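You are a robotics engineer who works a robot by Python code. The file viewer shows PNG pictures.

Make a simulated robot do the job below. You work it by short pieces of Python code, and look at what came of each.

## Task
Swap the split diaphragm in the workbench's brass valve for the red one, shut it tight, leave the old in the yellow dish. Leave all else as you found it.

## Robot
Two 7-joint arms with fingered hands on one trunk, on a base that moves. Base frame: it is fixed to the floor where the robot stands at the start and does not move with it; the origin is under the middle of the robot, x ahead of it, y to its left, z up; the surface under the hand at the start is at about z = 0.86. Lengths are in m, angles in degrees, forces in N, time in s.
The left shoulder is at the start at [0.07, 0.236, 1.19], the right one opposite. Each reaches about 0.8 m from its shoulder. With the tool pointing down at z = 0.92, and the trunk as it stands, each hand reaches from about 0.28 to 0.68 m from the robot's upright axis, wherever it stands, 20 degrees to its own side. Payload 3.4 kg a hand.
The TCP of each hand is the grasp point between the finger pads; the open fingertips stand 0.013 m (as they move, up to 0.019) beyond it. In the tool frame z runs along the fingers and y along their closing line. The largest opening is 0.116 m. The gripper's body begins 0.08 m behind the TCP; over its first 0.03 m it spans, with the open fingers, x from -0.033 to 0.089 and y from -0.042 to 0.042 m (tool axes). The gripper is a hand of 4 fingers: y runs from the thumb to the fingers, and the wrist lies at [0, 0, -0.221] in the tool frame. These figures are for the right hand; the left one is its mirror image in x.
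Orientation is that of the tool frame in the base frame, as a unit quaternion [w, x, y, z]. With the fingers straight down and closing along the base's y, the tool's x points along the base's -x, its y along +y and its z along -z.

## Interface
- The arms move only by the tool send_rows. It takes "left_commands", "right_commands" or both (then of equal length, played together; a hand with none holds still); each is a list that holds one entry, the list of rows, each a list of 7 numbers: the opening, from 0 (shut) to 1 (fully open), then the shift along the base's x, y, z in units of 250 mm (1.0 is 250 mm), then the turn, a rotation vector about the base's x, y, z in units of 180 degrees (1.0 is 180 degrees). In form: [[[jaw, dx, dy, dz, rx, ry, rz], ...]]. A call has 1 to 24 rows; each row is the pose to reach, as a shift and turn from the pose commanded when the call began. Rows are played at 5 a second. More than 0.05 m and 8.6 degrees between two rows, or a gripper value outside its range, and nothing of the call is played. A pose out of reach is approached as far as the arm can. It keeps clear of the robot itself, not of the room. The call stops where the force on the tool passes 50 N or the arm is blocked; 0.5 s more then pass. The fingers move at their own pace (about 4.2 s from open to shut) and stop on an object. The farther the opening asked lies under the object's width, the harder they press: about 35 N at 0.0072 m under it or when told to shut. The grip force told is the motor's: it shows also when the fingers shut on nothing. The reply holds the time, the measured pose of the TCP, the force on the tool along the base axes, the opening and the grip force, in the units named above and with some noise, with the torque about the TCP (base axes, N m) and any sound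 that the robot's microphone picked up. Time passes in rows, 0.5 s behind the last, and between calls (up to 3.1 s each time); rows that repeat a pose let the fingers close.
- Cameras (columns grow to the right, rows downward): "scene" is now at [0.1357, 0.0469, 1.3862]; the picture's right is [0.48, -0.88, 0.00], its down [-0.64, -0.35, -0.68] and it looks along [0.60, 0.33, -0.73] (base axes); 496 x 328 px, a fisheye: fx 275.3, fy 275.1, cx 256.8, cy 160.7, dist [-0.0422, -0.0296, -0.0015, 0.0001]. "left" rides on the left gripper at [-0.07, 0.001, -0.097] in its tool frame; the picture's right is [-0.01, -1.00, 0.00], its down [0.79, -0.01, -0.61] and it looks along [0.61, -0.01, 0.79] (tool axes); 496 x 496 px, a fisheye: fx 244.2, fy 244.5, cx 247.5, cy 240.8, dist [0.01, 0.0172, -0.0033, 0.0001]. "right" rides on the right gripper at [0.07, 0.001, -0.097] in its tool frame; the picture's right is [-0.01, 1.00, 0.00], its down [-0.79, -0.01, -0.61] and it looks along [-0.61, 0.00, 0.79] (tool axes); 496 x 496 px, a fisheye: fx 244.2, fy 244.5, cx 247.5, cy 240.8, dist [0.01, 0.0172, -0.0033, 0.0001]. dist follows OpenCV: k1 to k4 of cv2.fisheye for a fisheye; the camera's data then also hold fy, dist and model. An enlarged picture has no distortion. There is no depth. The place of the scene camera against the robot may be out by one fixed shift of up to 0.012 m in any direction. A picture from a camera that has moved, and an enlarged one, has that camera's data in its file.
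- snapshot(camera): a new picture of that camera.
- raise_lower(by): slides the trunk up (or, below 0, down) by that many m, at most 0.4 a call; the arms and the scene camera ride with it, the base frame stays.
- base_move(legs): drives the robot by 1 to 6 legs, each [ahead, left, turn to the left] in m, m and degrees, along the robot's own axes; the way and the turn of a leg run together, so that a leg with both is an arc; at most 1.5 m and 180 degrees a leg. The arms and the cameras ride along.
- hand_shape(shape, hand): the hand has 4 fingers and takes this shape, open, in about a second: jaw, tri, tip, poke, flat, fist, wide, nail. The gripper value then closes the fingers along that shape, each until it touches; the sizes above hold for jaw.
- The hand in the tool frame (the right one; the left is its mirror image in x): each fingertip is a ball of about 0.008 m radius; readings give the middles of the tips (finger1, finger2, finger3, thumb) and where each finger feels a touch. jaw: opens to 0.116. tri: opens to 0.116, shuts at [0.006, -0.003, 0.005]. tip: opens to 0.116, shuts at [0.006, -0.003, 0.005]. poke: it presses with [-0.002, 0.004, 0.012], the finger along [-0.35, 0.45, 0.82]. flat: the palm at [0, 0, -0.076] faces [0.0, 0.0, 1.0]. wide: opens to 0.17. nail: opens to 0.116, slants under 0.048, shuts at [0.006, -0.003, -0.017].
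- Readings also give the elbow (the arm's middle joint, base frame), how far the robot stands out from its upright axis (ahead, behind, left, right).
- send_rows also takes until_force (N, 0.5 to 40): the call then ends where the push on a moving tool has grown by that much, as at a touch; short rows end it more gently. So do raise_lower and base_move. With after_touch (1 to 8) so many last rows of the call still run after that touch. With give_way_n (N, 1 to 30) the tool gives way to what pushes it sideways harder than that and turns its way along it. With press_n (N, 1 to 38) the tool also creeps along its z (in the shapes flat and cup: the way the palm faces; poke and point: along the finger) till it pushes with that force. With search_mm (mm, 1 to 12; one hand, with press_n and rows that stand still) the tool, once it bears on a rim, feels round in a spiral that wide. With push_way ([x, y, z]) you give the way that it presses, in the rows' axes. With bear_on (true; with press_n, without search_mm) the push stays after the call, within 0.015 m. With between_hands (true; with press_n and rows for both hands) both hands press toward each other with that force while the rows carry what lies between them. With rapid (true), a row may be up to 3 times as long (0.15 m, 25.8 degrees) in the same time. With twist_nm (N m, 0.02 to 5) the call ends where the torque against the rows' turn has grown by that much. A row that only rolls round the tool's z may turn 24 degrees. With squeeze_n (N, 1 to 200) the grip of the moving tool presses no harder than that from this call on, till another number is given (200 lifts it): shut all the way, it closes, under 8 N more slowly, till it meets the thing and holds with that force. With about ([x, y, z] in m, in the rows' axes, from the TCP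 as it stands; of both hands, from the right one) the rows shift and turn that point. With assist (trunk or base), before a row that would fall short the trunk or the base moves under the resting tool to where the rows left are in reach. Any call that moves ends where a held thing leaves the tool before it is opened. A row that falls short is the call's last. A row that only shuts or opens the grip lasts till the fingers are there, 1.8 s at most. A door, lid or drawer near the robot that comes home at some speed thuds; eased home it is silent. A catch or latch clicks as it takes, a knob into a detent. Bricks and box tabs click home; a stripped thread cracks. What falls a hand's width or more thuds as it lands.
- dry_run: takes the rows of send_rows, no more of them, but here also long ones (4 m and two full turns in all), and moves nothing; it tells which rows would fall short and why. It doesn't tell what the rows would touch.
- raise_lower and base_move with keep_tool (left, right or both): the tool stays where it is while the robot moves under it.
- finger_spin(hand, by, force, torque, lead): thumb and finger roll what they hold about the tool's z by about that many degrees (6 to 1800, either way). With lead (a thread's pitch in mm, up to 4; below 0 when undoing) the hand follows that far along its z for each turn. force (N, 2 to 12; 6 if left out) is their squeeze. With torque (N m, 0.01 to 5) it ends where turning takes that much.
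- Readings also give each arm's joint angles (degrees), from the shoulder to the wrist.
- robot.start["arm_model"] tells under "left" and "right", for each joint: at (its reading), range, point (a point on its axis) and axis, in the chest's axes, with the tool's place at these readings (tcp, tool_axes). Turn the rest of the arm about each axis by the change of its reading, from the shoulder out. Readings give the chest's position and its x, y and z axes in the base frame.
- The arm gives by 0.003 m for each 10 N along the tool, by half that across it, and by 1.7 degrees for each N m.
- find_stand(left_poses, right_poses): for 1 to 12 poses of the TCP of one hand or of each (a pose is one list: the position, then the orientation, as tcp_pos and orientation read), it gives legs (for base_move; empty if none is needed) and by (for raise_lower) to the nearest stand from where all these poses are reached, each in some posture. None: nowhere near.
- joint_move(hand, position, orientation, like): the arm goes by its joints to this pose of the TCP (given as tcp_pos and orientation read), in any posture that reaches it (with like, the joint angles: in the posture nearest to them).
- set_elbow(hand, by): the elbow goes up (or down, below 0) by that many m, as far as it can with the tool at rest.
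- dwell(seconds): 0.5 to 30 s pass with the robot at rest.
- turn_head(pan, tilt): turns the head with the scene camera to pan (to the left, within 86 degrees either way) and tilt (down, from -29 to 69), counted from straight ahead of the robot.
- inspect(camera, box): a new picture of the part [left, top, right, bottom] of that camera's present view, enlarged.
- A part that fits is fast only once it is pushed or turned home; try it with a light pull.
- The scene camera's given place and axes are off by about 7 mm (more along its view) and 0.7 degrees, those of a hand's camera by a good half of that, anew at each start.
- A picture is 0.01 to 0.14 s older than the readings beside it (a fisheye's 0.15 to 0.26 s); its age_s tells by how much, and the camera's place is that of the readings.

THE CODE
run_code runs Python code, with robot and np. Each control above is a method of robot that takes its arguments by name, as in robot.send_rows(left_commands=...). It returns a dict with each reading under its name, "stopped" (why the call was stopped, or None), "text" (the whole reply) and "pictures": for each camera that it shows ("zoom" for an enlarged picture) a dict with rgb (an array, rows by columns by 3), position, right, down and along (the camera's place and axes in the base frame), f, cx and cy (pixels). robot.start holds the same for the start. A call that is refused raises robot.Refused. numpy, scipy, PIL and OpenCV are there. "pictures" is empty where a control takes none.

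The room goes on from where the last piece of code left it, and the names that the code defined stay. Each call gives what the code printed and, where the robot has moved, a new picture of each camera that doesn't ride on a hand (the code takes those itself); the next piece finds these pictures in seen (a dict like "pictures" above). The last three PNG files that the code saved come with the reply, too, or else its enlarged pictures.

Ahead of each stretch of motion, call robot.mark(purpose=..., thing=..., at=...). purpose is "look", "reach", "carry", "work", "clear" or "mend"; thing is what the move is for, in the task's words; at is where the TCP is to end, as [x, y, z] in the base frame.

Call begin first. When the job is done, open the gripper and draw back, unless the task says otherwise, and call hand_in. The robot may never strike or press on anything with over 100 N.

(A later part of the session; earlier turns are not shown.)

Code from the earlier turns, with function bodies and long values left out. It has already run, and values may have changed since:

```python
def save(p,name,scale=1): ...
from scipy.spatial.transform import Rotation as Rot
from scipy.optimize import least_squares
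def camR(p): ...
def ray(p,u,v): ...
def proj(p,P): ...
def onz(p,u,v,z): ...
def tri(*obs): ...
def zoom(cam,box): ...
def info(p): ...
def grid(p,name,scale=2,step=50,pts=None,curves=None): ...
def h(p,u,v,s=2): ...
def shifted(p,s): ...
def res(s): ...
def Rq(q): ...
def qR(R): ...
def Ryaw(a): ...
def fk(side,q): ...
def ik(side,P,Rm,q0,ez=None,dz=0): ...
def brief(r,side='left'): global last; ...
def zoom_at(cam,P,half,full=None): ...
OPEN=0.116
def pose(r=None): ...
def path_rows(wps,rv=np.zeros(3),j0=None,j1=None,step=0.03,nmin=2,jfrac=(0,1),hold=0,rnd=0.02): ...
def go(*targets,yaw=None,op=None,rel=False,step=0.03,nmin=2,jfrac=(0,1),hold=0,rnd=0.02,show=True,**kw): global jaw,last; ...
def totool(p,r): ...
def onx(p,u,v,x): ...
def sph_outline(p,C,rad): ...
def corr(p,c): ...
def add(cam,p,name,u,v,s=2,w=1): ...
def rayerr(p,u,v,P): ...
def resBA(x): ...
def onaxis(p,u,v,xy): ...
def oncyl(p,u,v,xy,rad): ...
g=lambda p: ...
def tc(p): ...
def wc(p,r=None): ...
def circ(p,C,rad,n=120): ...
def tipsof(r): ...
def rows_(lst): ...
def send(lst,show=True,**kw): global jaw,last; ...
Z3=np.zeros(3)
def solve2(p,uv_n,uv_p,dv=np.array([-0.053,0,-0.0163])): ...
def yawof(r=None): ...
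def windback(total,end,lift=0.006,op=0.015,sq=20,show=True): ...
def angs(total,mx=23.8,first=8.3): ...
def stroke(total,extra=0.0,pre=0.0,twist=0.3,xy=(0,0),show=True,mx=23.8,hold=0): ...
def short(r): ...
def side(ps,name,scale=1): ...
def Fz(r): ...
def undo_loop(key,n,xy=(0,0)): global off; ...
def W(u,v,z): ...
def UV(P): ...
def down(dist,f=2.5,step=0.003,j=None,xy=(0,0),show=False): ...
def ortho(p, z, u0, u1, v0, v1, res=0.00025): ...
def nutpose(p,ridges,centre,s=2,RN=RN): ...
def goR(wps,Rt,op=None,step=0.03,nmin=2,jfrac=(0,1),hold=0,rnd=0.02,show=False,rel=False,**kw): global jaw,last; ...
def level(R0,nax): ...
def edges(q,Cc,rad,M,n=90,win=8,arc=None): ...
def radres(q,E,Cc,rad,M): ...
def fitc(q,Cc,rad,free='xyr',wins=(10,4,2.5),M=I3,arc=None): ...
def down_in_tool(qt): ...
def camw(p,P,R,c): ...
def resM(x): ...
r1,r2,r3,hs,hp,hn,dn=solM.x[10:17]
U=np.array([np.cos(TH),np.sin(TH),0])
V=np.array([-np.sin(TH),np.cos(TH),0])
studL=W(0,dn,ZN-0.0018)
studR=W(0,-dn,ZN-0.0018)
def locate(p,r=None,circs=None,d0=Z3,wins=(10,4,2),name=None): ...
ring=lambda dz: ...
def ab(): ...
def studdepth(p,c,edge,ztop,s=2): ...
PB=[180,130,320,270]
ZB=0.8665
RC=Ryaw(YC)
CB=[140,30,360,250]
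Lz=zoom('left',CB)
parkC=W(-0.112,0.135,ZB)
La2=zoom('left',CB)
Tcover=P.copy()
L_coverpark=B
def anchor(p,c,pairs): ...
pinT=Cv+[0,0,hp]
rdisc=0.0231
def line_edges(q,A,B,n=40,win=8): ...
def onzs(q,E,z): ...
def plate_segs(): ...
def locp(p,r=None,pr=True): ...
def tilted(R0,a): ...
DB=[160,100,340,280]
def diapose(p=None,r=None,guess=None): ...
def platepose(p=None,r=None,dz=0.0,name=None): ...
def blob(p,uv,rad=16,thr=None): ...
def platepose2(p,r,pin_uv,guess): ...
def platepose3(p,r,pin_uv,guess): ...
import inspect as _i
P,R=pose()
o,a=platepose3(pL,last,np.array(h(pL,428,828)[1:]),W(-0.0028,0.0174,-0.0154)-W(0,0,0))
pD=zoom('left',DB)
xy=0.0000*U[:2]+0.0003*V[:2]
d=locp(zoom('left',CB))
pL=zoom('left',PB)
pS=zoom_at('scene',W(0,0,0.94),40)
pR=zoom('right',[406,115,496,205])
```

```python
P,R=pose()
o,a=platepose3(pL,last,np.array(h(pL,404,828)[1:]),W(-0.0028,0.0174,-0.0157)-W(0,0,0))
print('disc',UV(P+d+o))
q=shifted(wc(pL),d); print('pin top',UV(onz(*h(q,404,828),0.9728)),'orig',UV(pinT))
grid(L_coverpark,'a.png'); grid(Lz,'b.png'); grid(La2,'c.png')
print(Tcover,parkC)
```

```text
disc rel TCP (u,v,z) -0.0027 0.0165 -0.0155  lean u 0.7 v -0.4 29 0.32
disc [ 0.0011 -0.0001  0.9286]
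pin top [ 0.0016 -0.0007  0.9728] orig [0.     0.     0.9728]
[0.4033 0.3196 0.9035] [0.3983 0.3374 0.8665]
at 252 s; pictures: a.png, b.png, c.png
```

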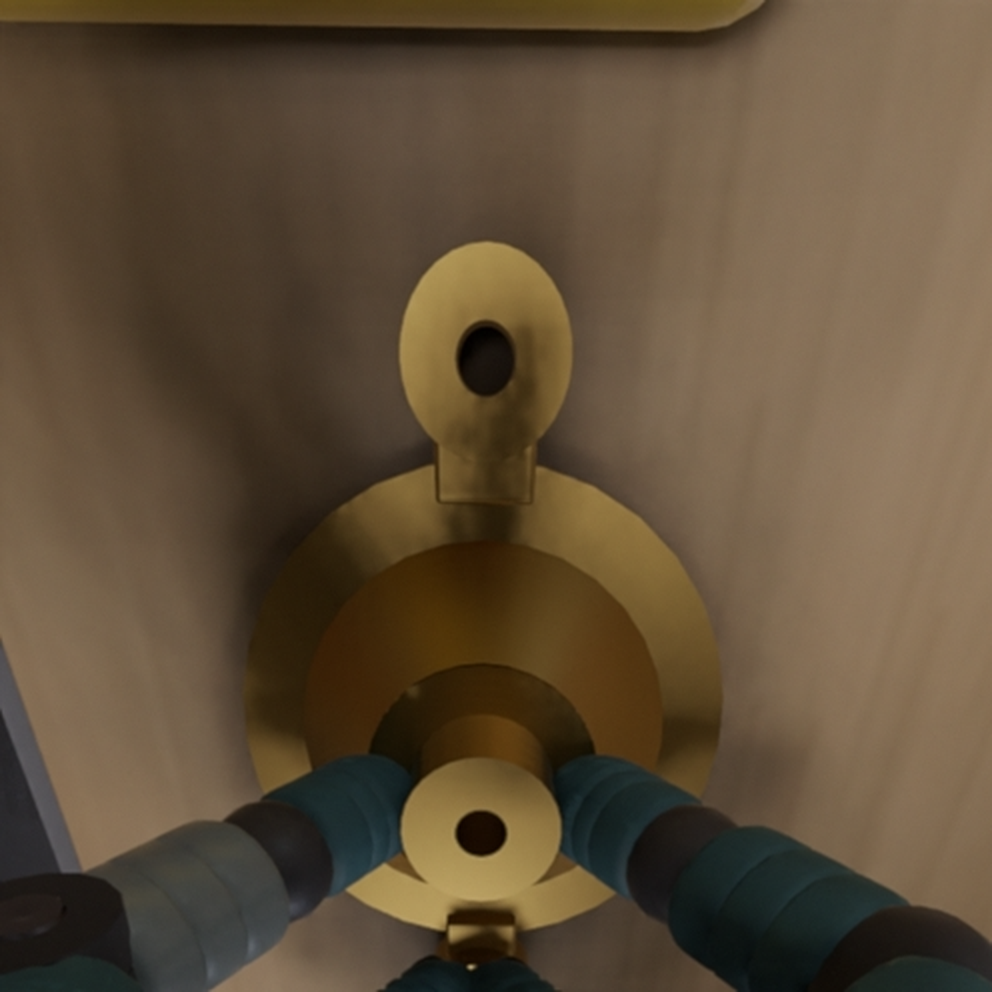

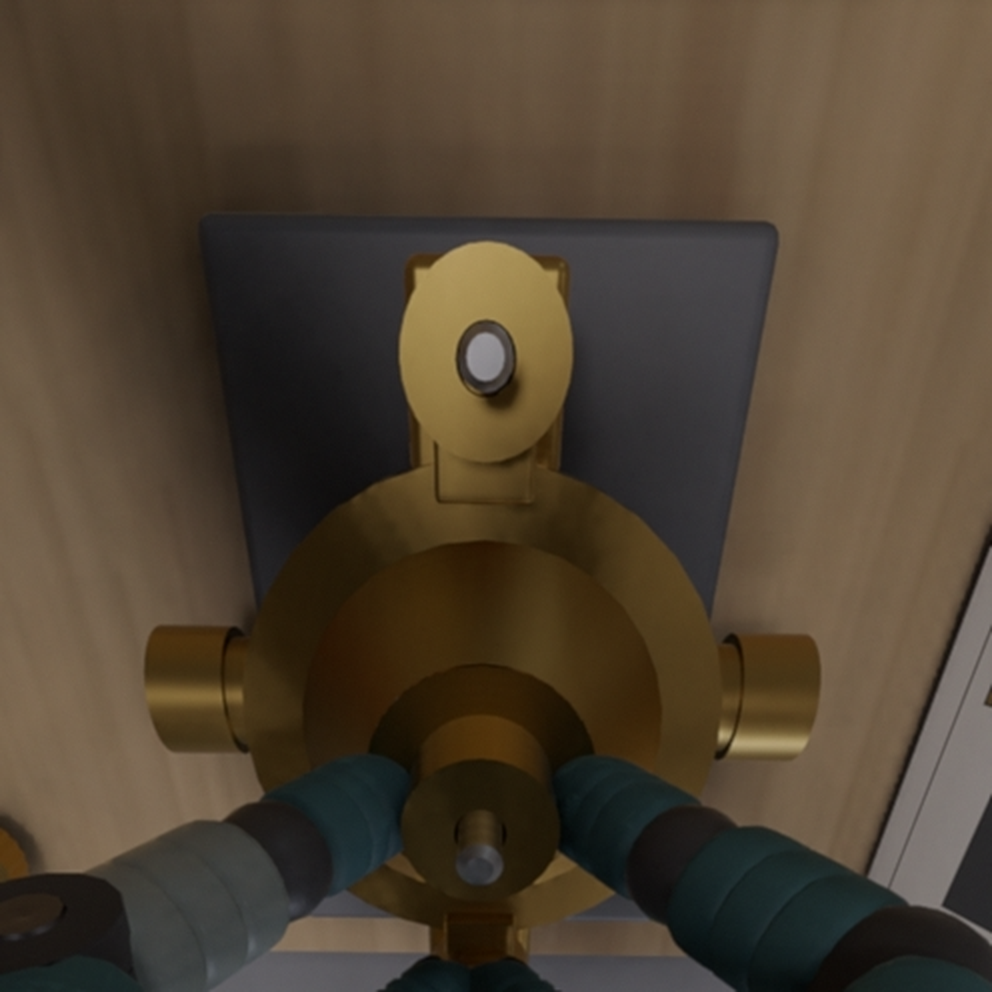

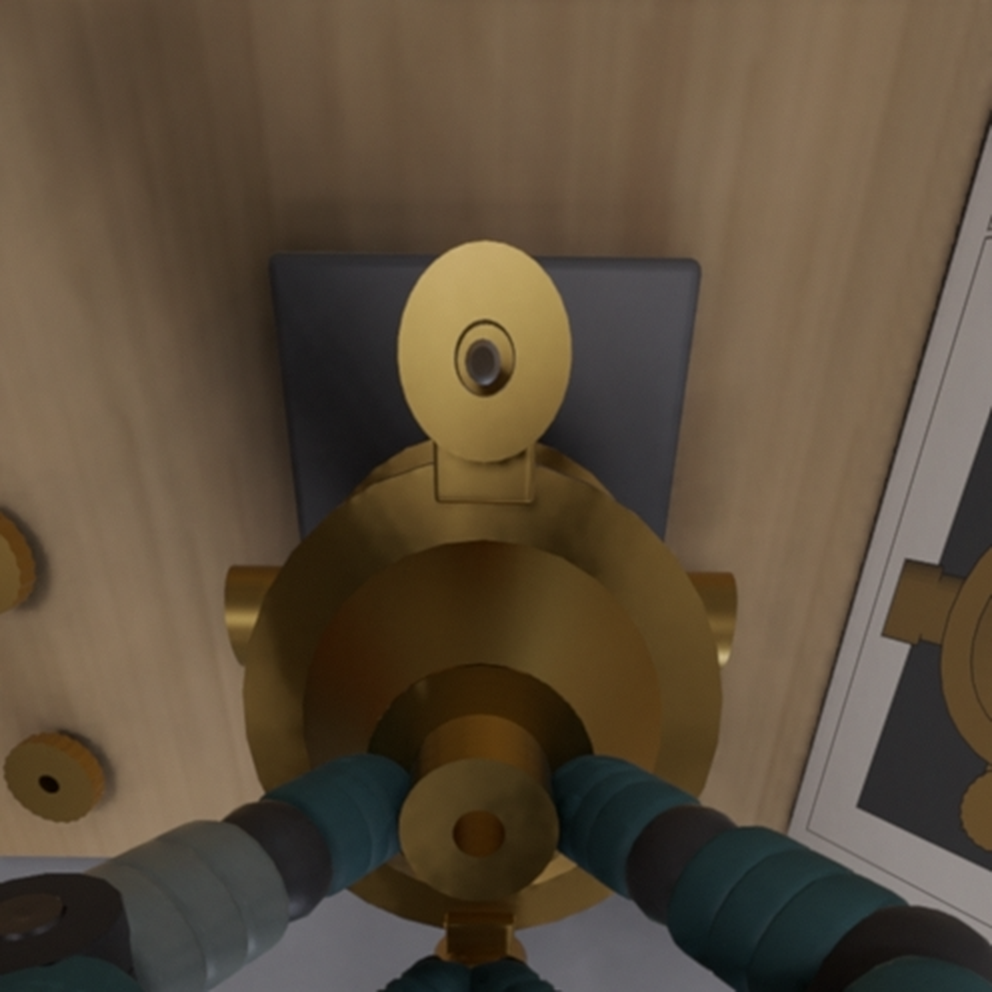

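```python
P,R=pose()
s=-0.0013*U+0.0001*V
robot.mark(purpose='clear',thing='pin plate',at=[float(P[0]),float(P[1]),1.005])
r=send([(0,s,Z3),(0,s,Z3),(0.028/OPEN,s,Z3),(0.036/OPEN,s+[0,0,0.001],Z3),(0.038/OPEN,s+[0,0,0.006],Z3),(0.038/OPEN,s+[0,0,0.014],Z3)])
d=locp(zoom('left',CB))
pL=zoom('left',PB); pS=zoom_at('scene',W(0,0,0.94),40); pR=zoom('right',[406,115,496,205])
grid(pL,'a.png'); grid(pS,'b.png'); grid(pR,'c.png')
```

```text
clock: 253.9
left_tcp_pos: [0.5426, 0.2172, 0.9578]
left_orientation: [0.019, 0.789, -0.614, -0.005]
left_force: [-0.8, 0.2, 0.5]
left_moment: [-0.02, 0.03, 0.01]
left_opening: 0.038
left_finger_force: 0.1
left_shape: tip
left_fingertips: [[-0.0186, 0.0266, 0.0049], [0.0188, 0.0266, 0.004], [0.0195, -0.0266, 0.005], [-0.0191, -0.0267, 0.0043]]
left_joint angles: [76.5, 39.6, -71.7, 80.8, 80.2, -98.1, -126.7]
left_elbow: [0.293, 0.39, 1.148]
left joints allow a turn about the tool's z of: [40.0, -300.0]
robot x, y, heading: [0.0019, 0.001, -0.1]
chest position: [0.0042, 0.0006, 1.193]
plate locate [ 0.0023  0.0004 -0.0009] [40, 40, 40] med 0.024 TCP uvz [ 0.0007 -0.0171  0.9569]
at 254 s; pictures: scene, a.png, b.png, c.png
```

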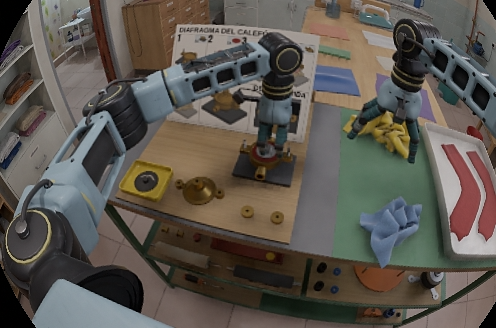

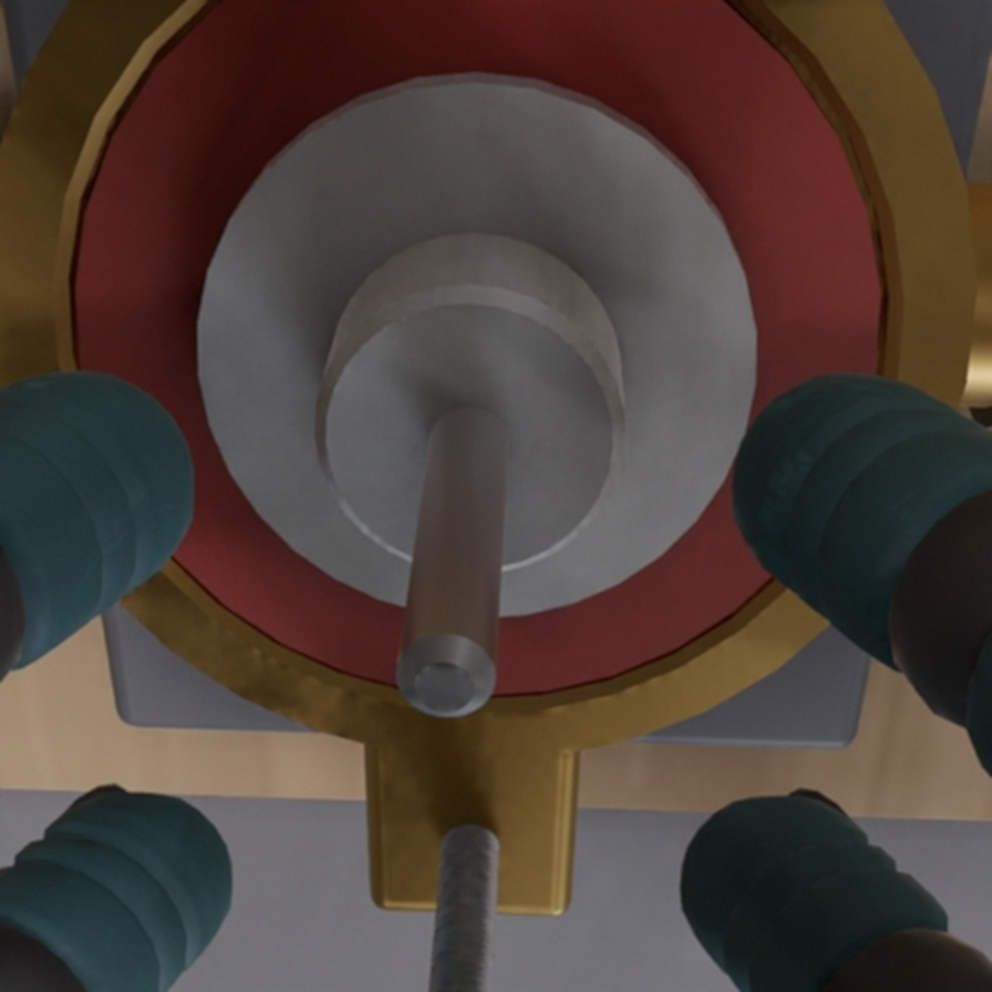

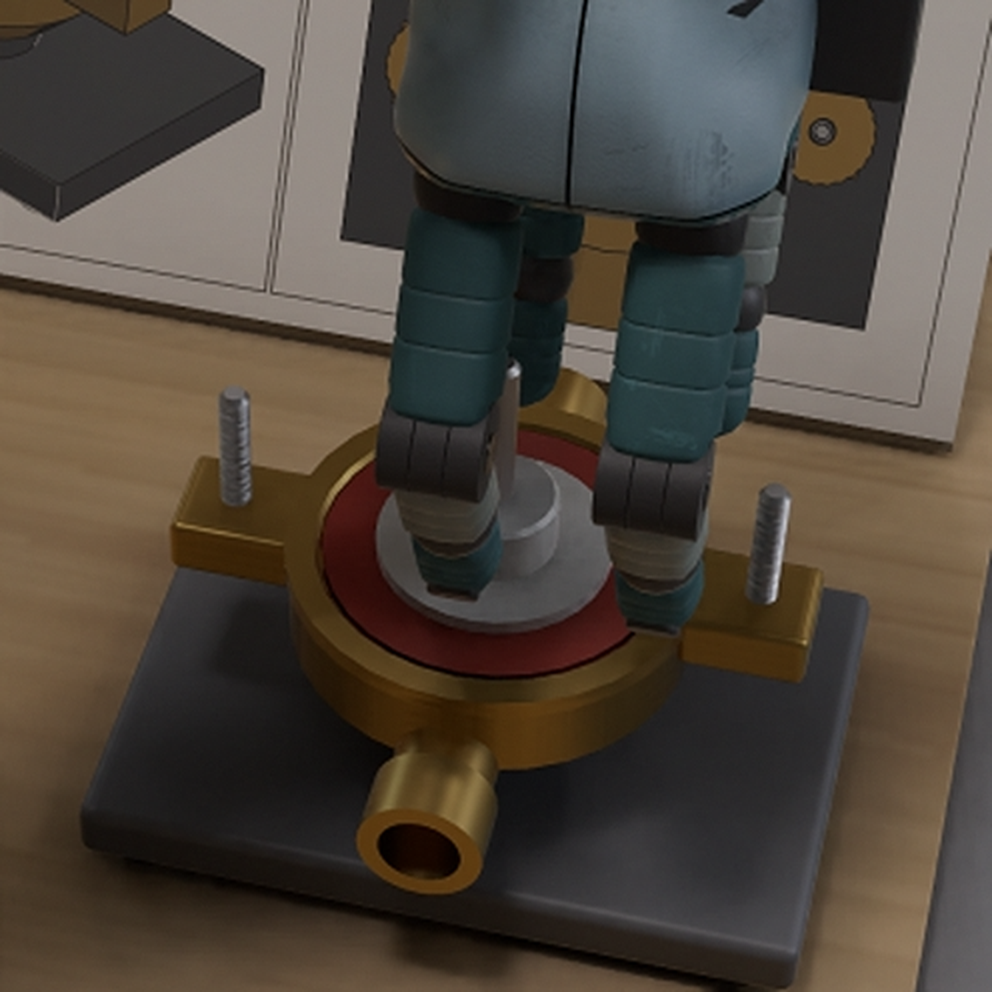

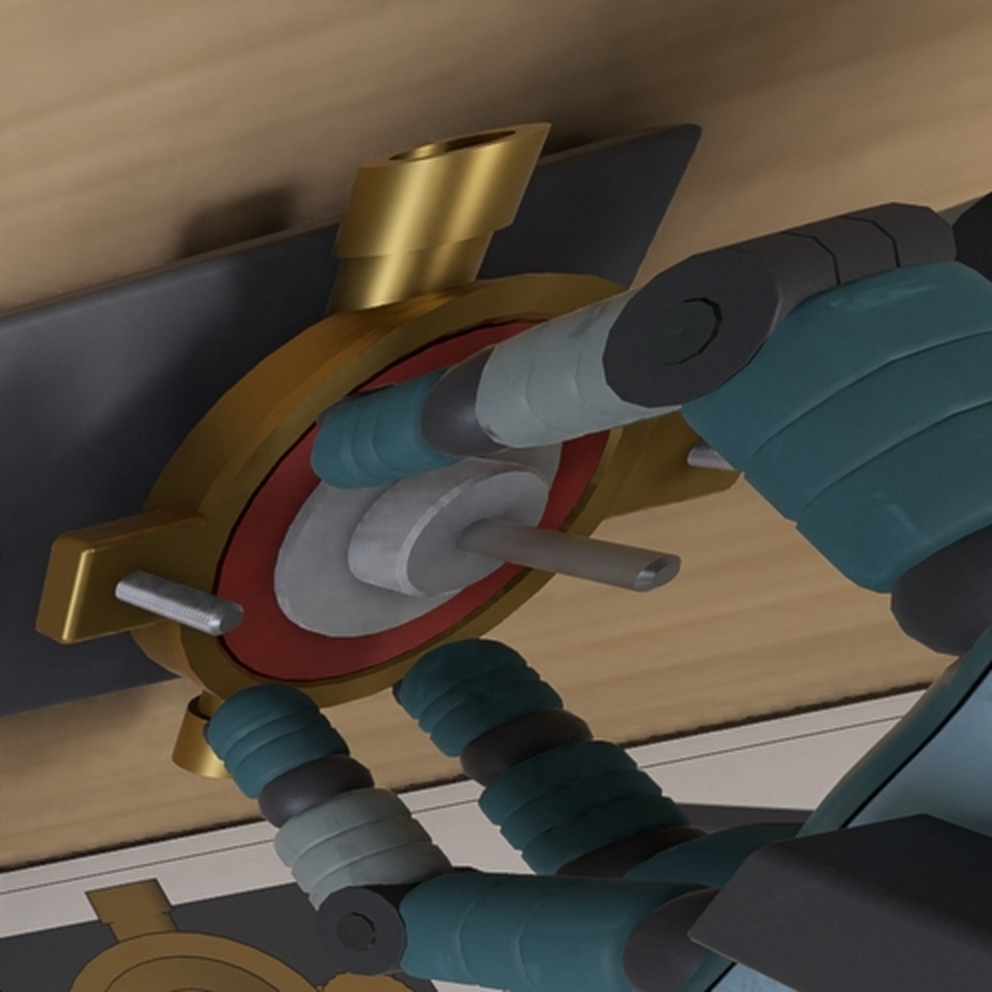

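```python
q=shifted(wc(pL),d); pinNow=onz(*h(q,445,686),0.9728); print('pin top',UV(pinNow))
x,n,e=fitc(q,W(0,0,0.9283),rdisc,free='xyz'); print('disc',UV(x[:3]),n,e)
P,R=pose()
robot.mark(purpose='reach',thing='valve cover',at=[float(v) for v in Tcover])
r=goR([[P[0],P[1],1.005],[Tcover[0]+0.03,Tcover[1]-0.02,0.99],Tcover+[0,0,0.05],Tcover+[0,0,0.022]],RC,op=0.036,hold=1,rnd=0.015)
pC=zoom('left',CB)
CvP=np.array([parkC[0],parkC[1],ZB+0.0036])
dd=locate(pC,circs=[(CvP+[0,0,hs],r1),(CvP,r2),(CvP,r3)],name='a.png')
P,R=pose(); print('cover rel TCP',UV(CvP-dd)-UV(P))
```

```text
pin top [ 0.0002 -0.0003  0.9728]
disc [0.0004 0.0006 0.9291] 81 0.038
256.5 [0.4044 0.3216 0.9259] yaw 104.2 j7 -125.0 F [-0.2, -0.4, 0.5] M [-0.02, 0.0, 0.0] op 0.0361 0.1 stop: None []
locate [-0.0011 -0.0018  0.0022] [79, 87, 77] med 0.085 mm
cover rel TCP [-0.0005  0.0183 -0.058 ]
at 257 s; pictures: scene, a.png
```

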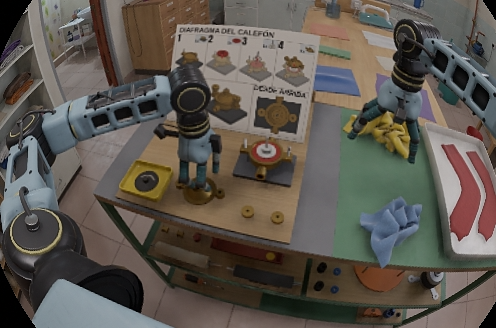

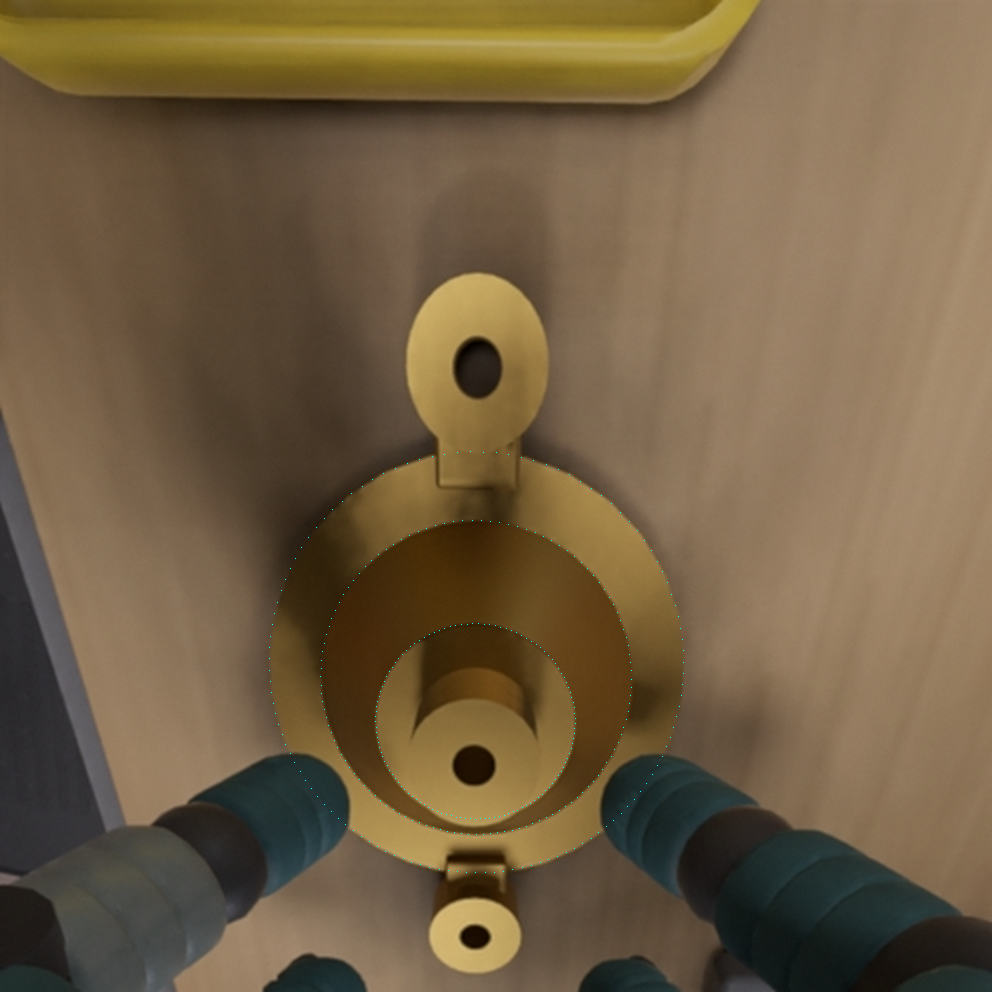

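```python
s=-0.0010*U-0.0007*V+np.array([0,0,-0.0243])
r=send([(0.034/OPEN,s*[1,1,0.4],Z3),(0.031/OPEN,s*[1,1,0.8],Z3),(0.03/OPEN,s,Z3),(0.026/OPEN,s,Z3),(0,s,Z3),(0,s,Z3)],squeeze_n=20)
pC=zoom('left',CB)
dd=locate(pC,circs=[(CvP+[0,0,hs],r1),(CvP,r2),(CvP,r3)],name='a.png',d0=dd)
P,R=pose(); print('cover rel TCP',UV(CvP-dd)-UV(P))
grid(zoom_at('scene',W(0,0,0.94),40),'b.png')
```

```text
clock: 258.8
left_tcp_pos: [0.4043, 0.3201, 0.9033]
left_orientation: [0.0, 0.789, -0.614, 0.0]
left_force: [0.7, 0.4, 1.9]
left_mean force: [0.82, 0.31, 1.01]
left_moment: [0.05, -0.02, -0.05]
left_opening: 0.0197
left_finger_force: 12.8
left_shape: tip
left_fingertips: [[-0.0189, 0.0159, 0.0033], [0.0194, 0.0056, -0.0004], [0.0195, -0.0056, 0.0007], [-0.0195, -0.0181, 0.0043]]
left_touch: [[-0.0182, 0.0142, 0.0082], -, -, [-0.0181, -0.0161, 0.0082]]
left_joint angles: [60.1, 76.3, -69.6, 118.0, 79.6, -85.4, -124.8]
left_elbow: [0.1547, 0.495, 1.1564]
left joints allow a turn about the tool's z of: [40.0, -290.0]
robot x, y, heading: [0.0019, 0.001, -0.1]
chest position: [0.0029, 0.0012, 1.1921]
locate [-0.0023 -0.0009 -0.0011] [50, 58, 66] med 0.076 mm
cover rel TCP [ 0.0009  0.0186 -0.0321]
at 259 s; pictures: scene, a.png, b.png
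```

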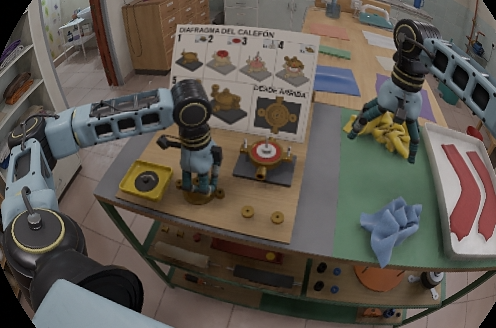

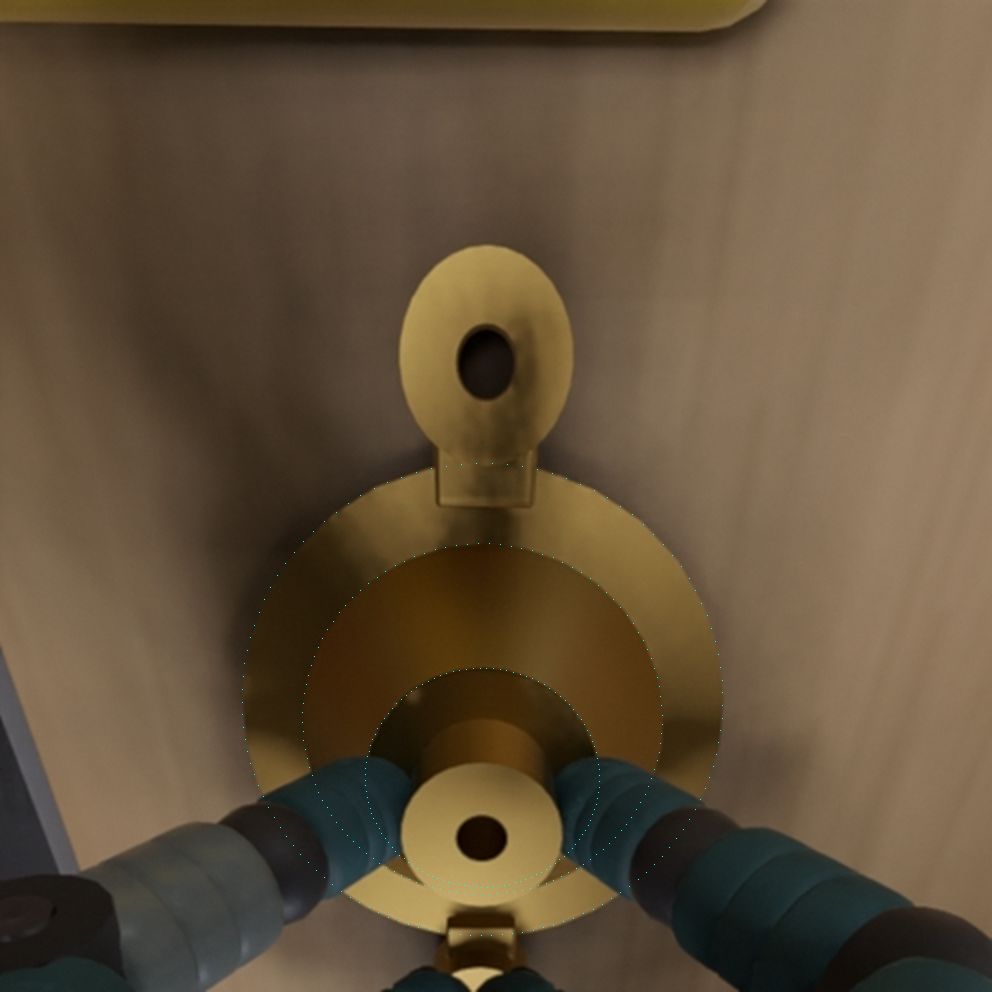

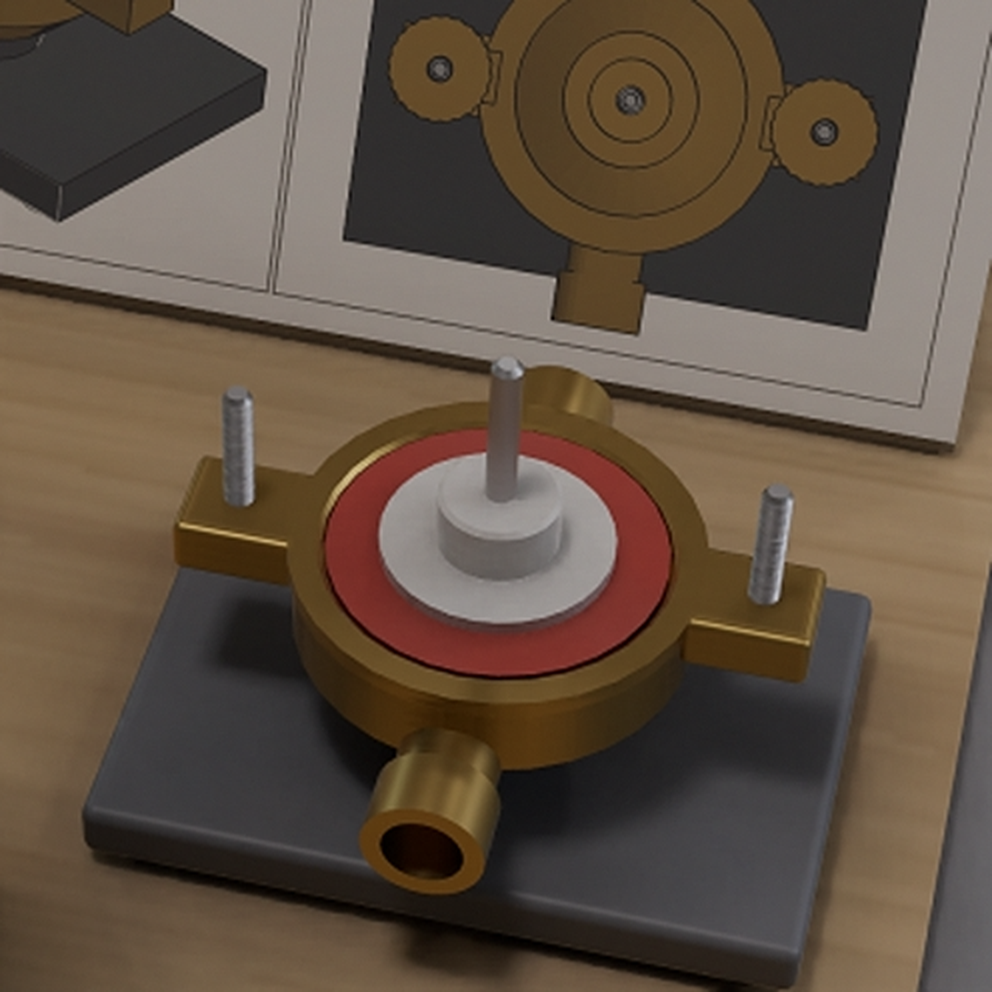

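```python
P,R=pose()
T=W(-0.0009,-0.0186,0.9617)
robot.mark(purpose='carry',thing='valve cover',at=[float(v) for v in T])
Tt=T-np.array([0.001,-0.0005,0])
r=goR([P+[0,0,0.008],P+[0,0,0.05],[P[0]+0.035,P[1]-0.025,1.024],[Tt[0],Tt[1],1.028],[Tt[0],Tt[1],1.002]],RC,op=0,hold=2,rnd=0.012,step=0.024)
pC=zoom('left',CB); d=locp(pC)
grid(pC,'a.png'); grid(zoom_at('scene',W(0,0,0.96),40),'b.png'); grid(zoom('right',[406,115,496,205]),'c.png')
```

```text
262.3 [0.5432 0.2173 1.    ] yaw 104.3 j7 -124.7 F [0.41, -0.67, -4.18] M [-0.07, 0.02, 0.03] op 0.0172 20.1 stop: None []
plate locate [ 0.0008 -0.001   0.0015] [40, 40, 37] med 0.001 TCP uvz [-0.0005 -0.0181  1.0015]
at 262 s; pictures: scene, a.png, b.png, c.png
```

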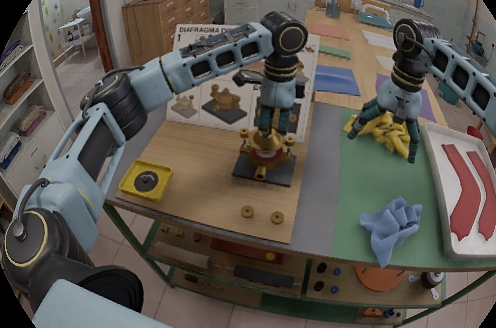

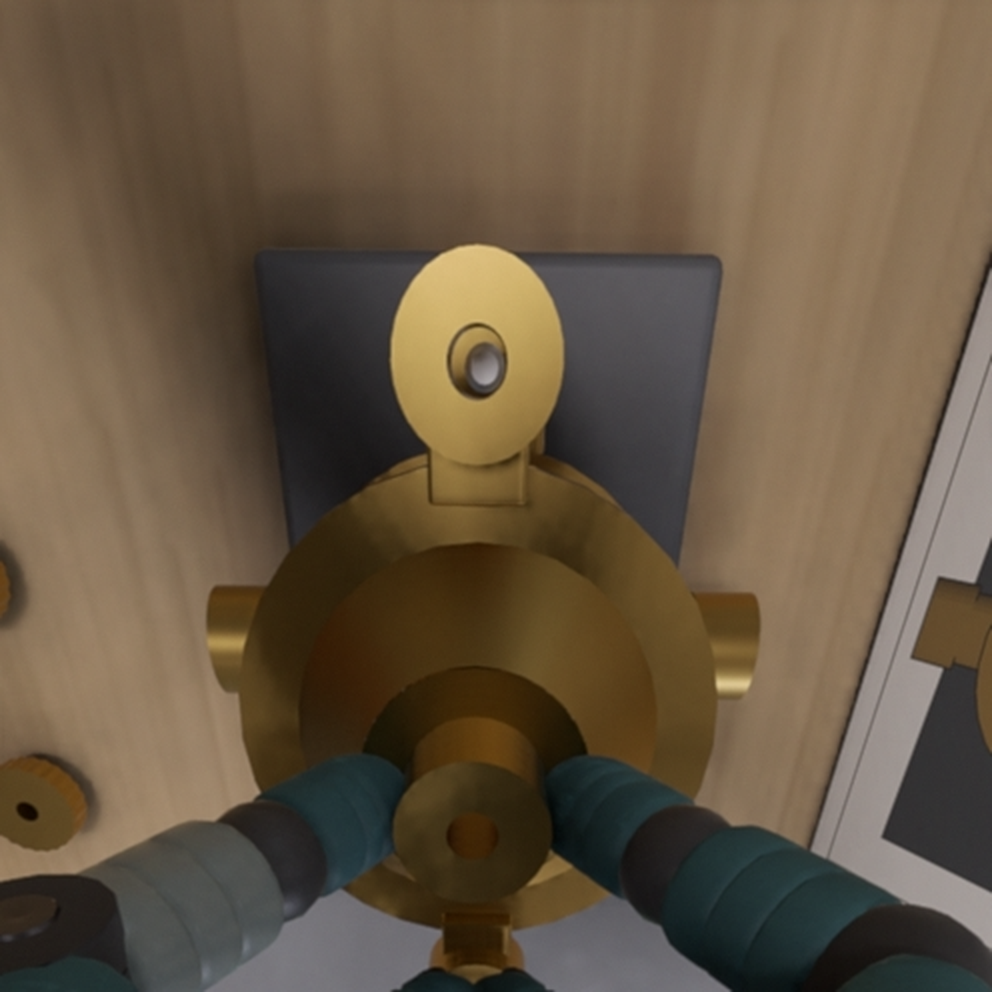

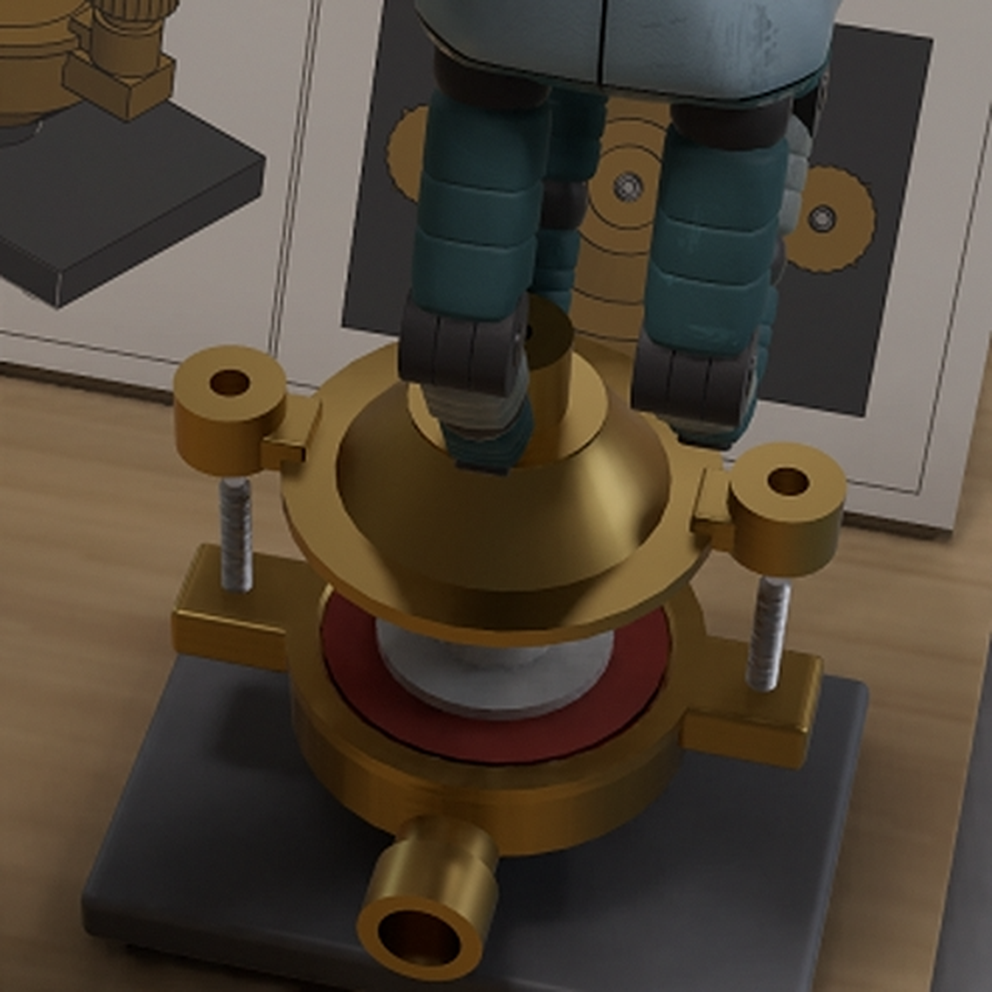

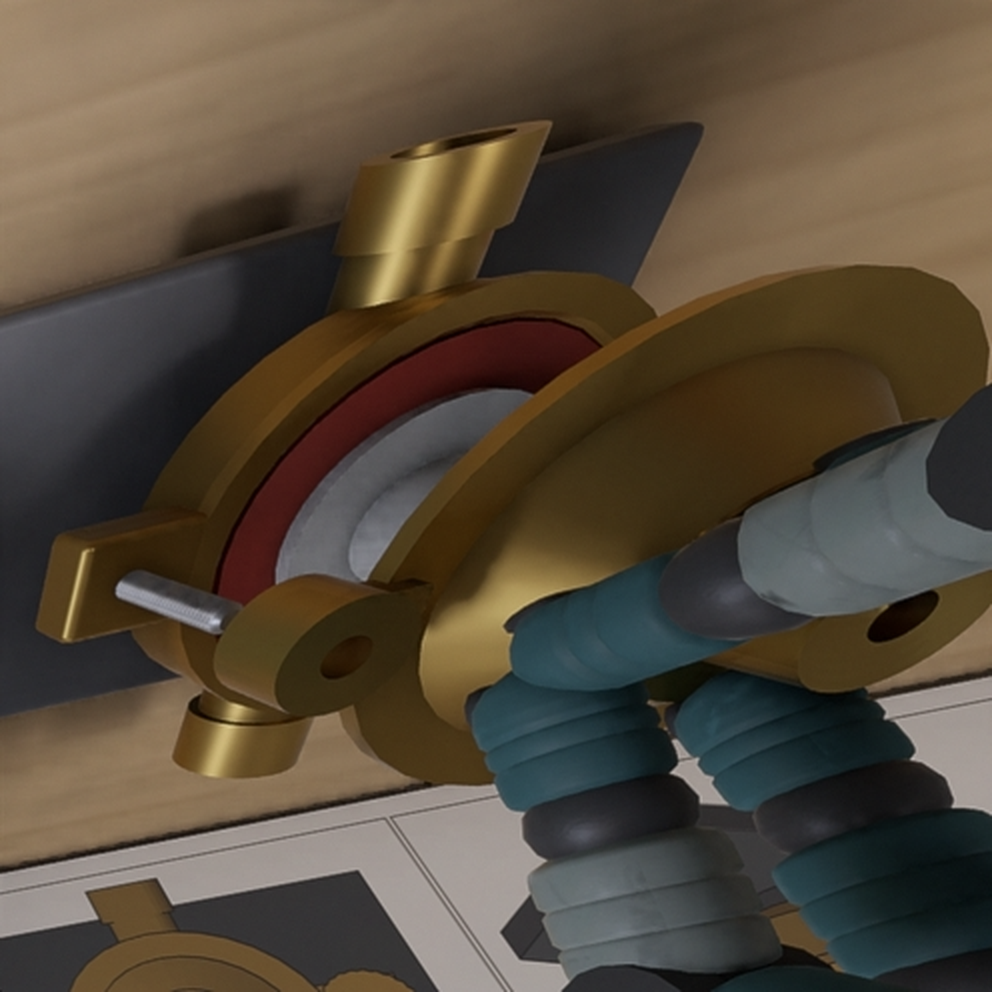

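```python
def coverpose(p,d,r=None,guess=None,name=None):
    P,R=pose(r); q=shifted(wc(p,r),d); 
    x=np.r_[(P+d+W(0.0015,0.0186,-0.0325)-W(0,0,0)) if guess is None else guess,0,0,0]
    M=lambda x:Rot.from_rotvec(x[3:6]).as_matrix()
    cs=[(np.array([0,0,hs]),r1),(Z3,r2),(Z3,r3),(np.array([0,0,0.0339]),RBOSS),(dn*V+[0,0,EARZ],REAR)]
    for w in (8,3,2):
        E=[edges(q,x[:3]+M(x)@c,rad,M(x),win=w) for c,rad in cs]
        s=least_squares(lambda x:np.concatenate([radres(q,e,x[:3]+M(x)@c,rad,M(x)) for e,(c,rad) in zip(E,cs)])*1e4,x,loss='cauchy',x_scale=[1e-3]*3+[.02]*3,f_scale=2); x=s.x
    print([len(e) for e in E],'med',np.median(np.abs(s.fun))/10)
    for nm,c in (('centre',Z3),('ceiling',np.array([0,0,0.015])),('earL',dn*V),('earR',-dn*V)): print(nm,UV(x[:3]+M(x)@c))
    a=M(x)[:,2]; print('lean u %.2f v %.2f yaw %.2f'%(np.degrees(a@U),np.degrees(a@V),np.degrees(x[5])))
    if name: grid(p,name,curves=[proj(q,x[:3]+M(x)@c+rad*(np.cos(t_)[:,None]*M(x)[:,0]+np.sin(t_)[:,None]*M(x)[:,1])) for c,rad in cs])
    return x
t_=np.linspace(0,2*np.pi,120)
P,R=pose(); q=shifted(wc(pC),d); g=P+d+W(0.0015,0.0186,-0.0325)-W(0,0,0)
EARZ=0.0102
xe,_,_=fitc(q,g+dn*V+[0,0,EARZ],0.0105); xb,_,_=fitc(q,g+[0,0,0.0339],0.011); xh,_,_=fitc(q,g+dn*V+[0,0,EARZ],0.0036,wins=(4,2))
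print(UV(xe[:3]),xe[3],UV(xb[:3]),xb[3],UV(xh[:3]),xh[3]); REAR=xe[3]; RBOSS=xb[3]
x=coverpose(pC,d,name='a.png')
print('studL seen',UV(onz(*h(q,485,367),0.954)),UV(studL),UV(studR))
```

```text
[-0.001   0.0531  0.9792] 0.010635031488233974 [-0.0012  0.0004  1.0029] 0.011164523690166179 [0.0013 0.0535 0.9792] 0.0032665847667678305
[49, 53, 63, 80, 89] med 0.06848725276108539
centre [-0.0007  0.0005  0.9686]
ceiling [-0.0009  0.0004  0.9836]
earL [-0.0009  0.0532  0.969 ]
earR [-0.0006 -0.0523  0.9682]
lean u -0.73 v -0.41 yaw 0.18
studL seen [-0.      0.0528  0.954 ] [-0.      0.0528  0.954 ] [ 0.     -0.0528  0.954 ]
at 262 s; pictures: a.png
```

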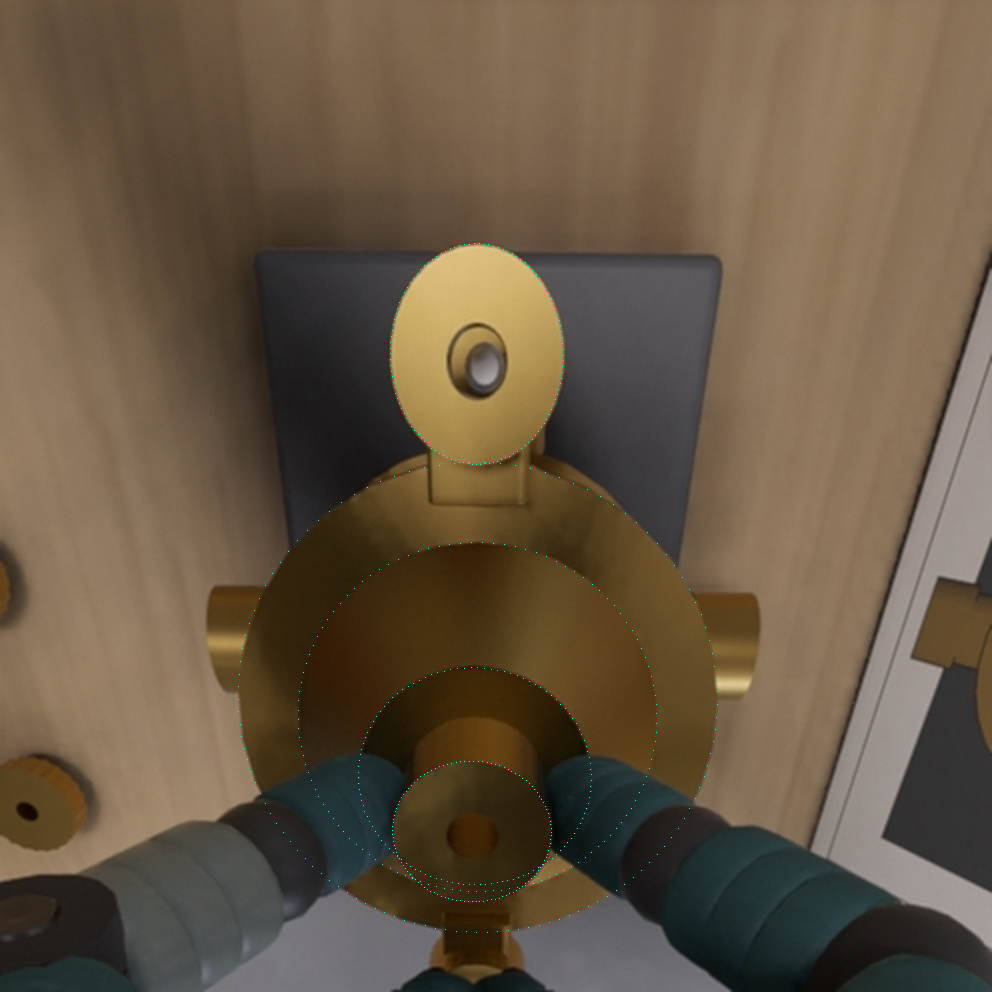

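```python
xy=0.0007*U[:2]-0.0005*V[:2]
r=down(0.044,f=6,step=0.004,xy=xy,show=True)
pC=zoom('left',CB); d=locp(pC)
x=coverpose(pC,d,name='a.png')
grid(zoom_at('scene',W(0,0,0.94),40),'b.png'); grid(zoom('right',[406,115,496,205]),'c.png')
```

```text
clock: 265.2
left_tcp_pos: [0.5432, 0.216, 0.9635]
left_orientation: [0.001, 0.79, -0.614, -0.001]
left_force: [0.1, 0.0, -2.4]
left_moment: [-0.11, 0.02, -0.01]
left_opening: 0.0176
left_finger_force: 19.7
left_shape: tip
left_fingertips: [[-0.0188, 0.0168, 0.0045], [0.0192, 0.0044, 0.0], [0.0192, -0.0052, 0.0002], [-0.0193, -0.0174, 0.0039]]
left_touch: [[-0.0182, 0.0148, 0.0099], -, -, [-0.0184, -0.0162, 0.0099]]
left_joint angles: [76.6, 39.9, -71.3, 83.1, 78.5, -98.5, -125.0]
left_elbow: [0.2935, 0.3907, 1.1472]
left joints allow a turn about the tool's z of: [40.0, -300.0]
robot x, y, heading: [0.0019, 0.001, -0.1]
chest position: [0.005, 0.0014, 1.1913]
stopped in row 11 (left hand): the force on the tool changed by as much as was asked; the commanded pose now lies on the row's line, as far along as the tool got
STOPPED: stopped in row 11 (left hand): the force on the tool changed by as much as was asked; the commanded pose now lies on the row's line, as far along as the tool got
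plate locate [ 0.0019  0.0001 -0.001 ] [34, 40, 40] med 0.044 TCP uvz [ 0.0005 -0.0187  0.9625]
[52, 50, 62, 84, 85] med 0.06906083908613664
centre [ 0.0004 -0.0001  0.9298]
ceiling [ 0.0003 -0.0001  0.9448]
earL [0.0003 0.0527 0.93  ]
earR [ 0.0005 -0.0528  0.9296]
lean u -0.32 v -0.24 yaw 0.13
at 265 s; pictures: scene, a.png, b.png, c.png
```

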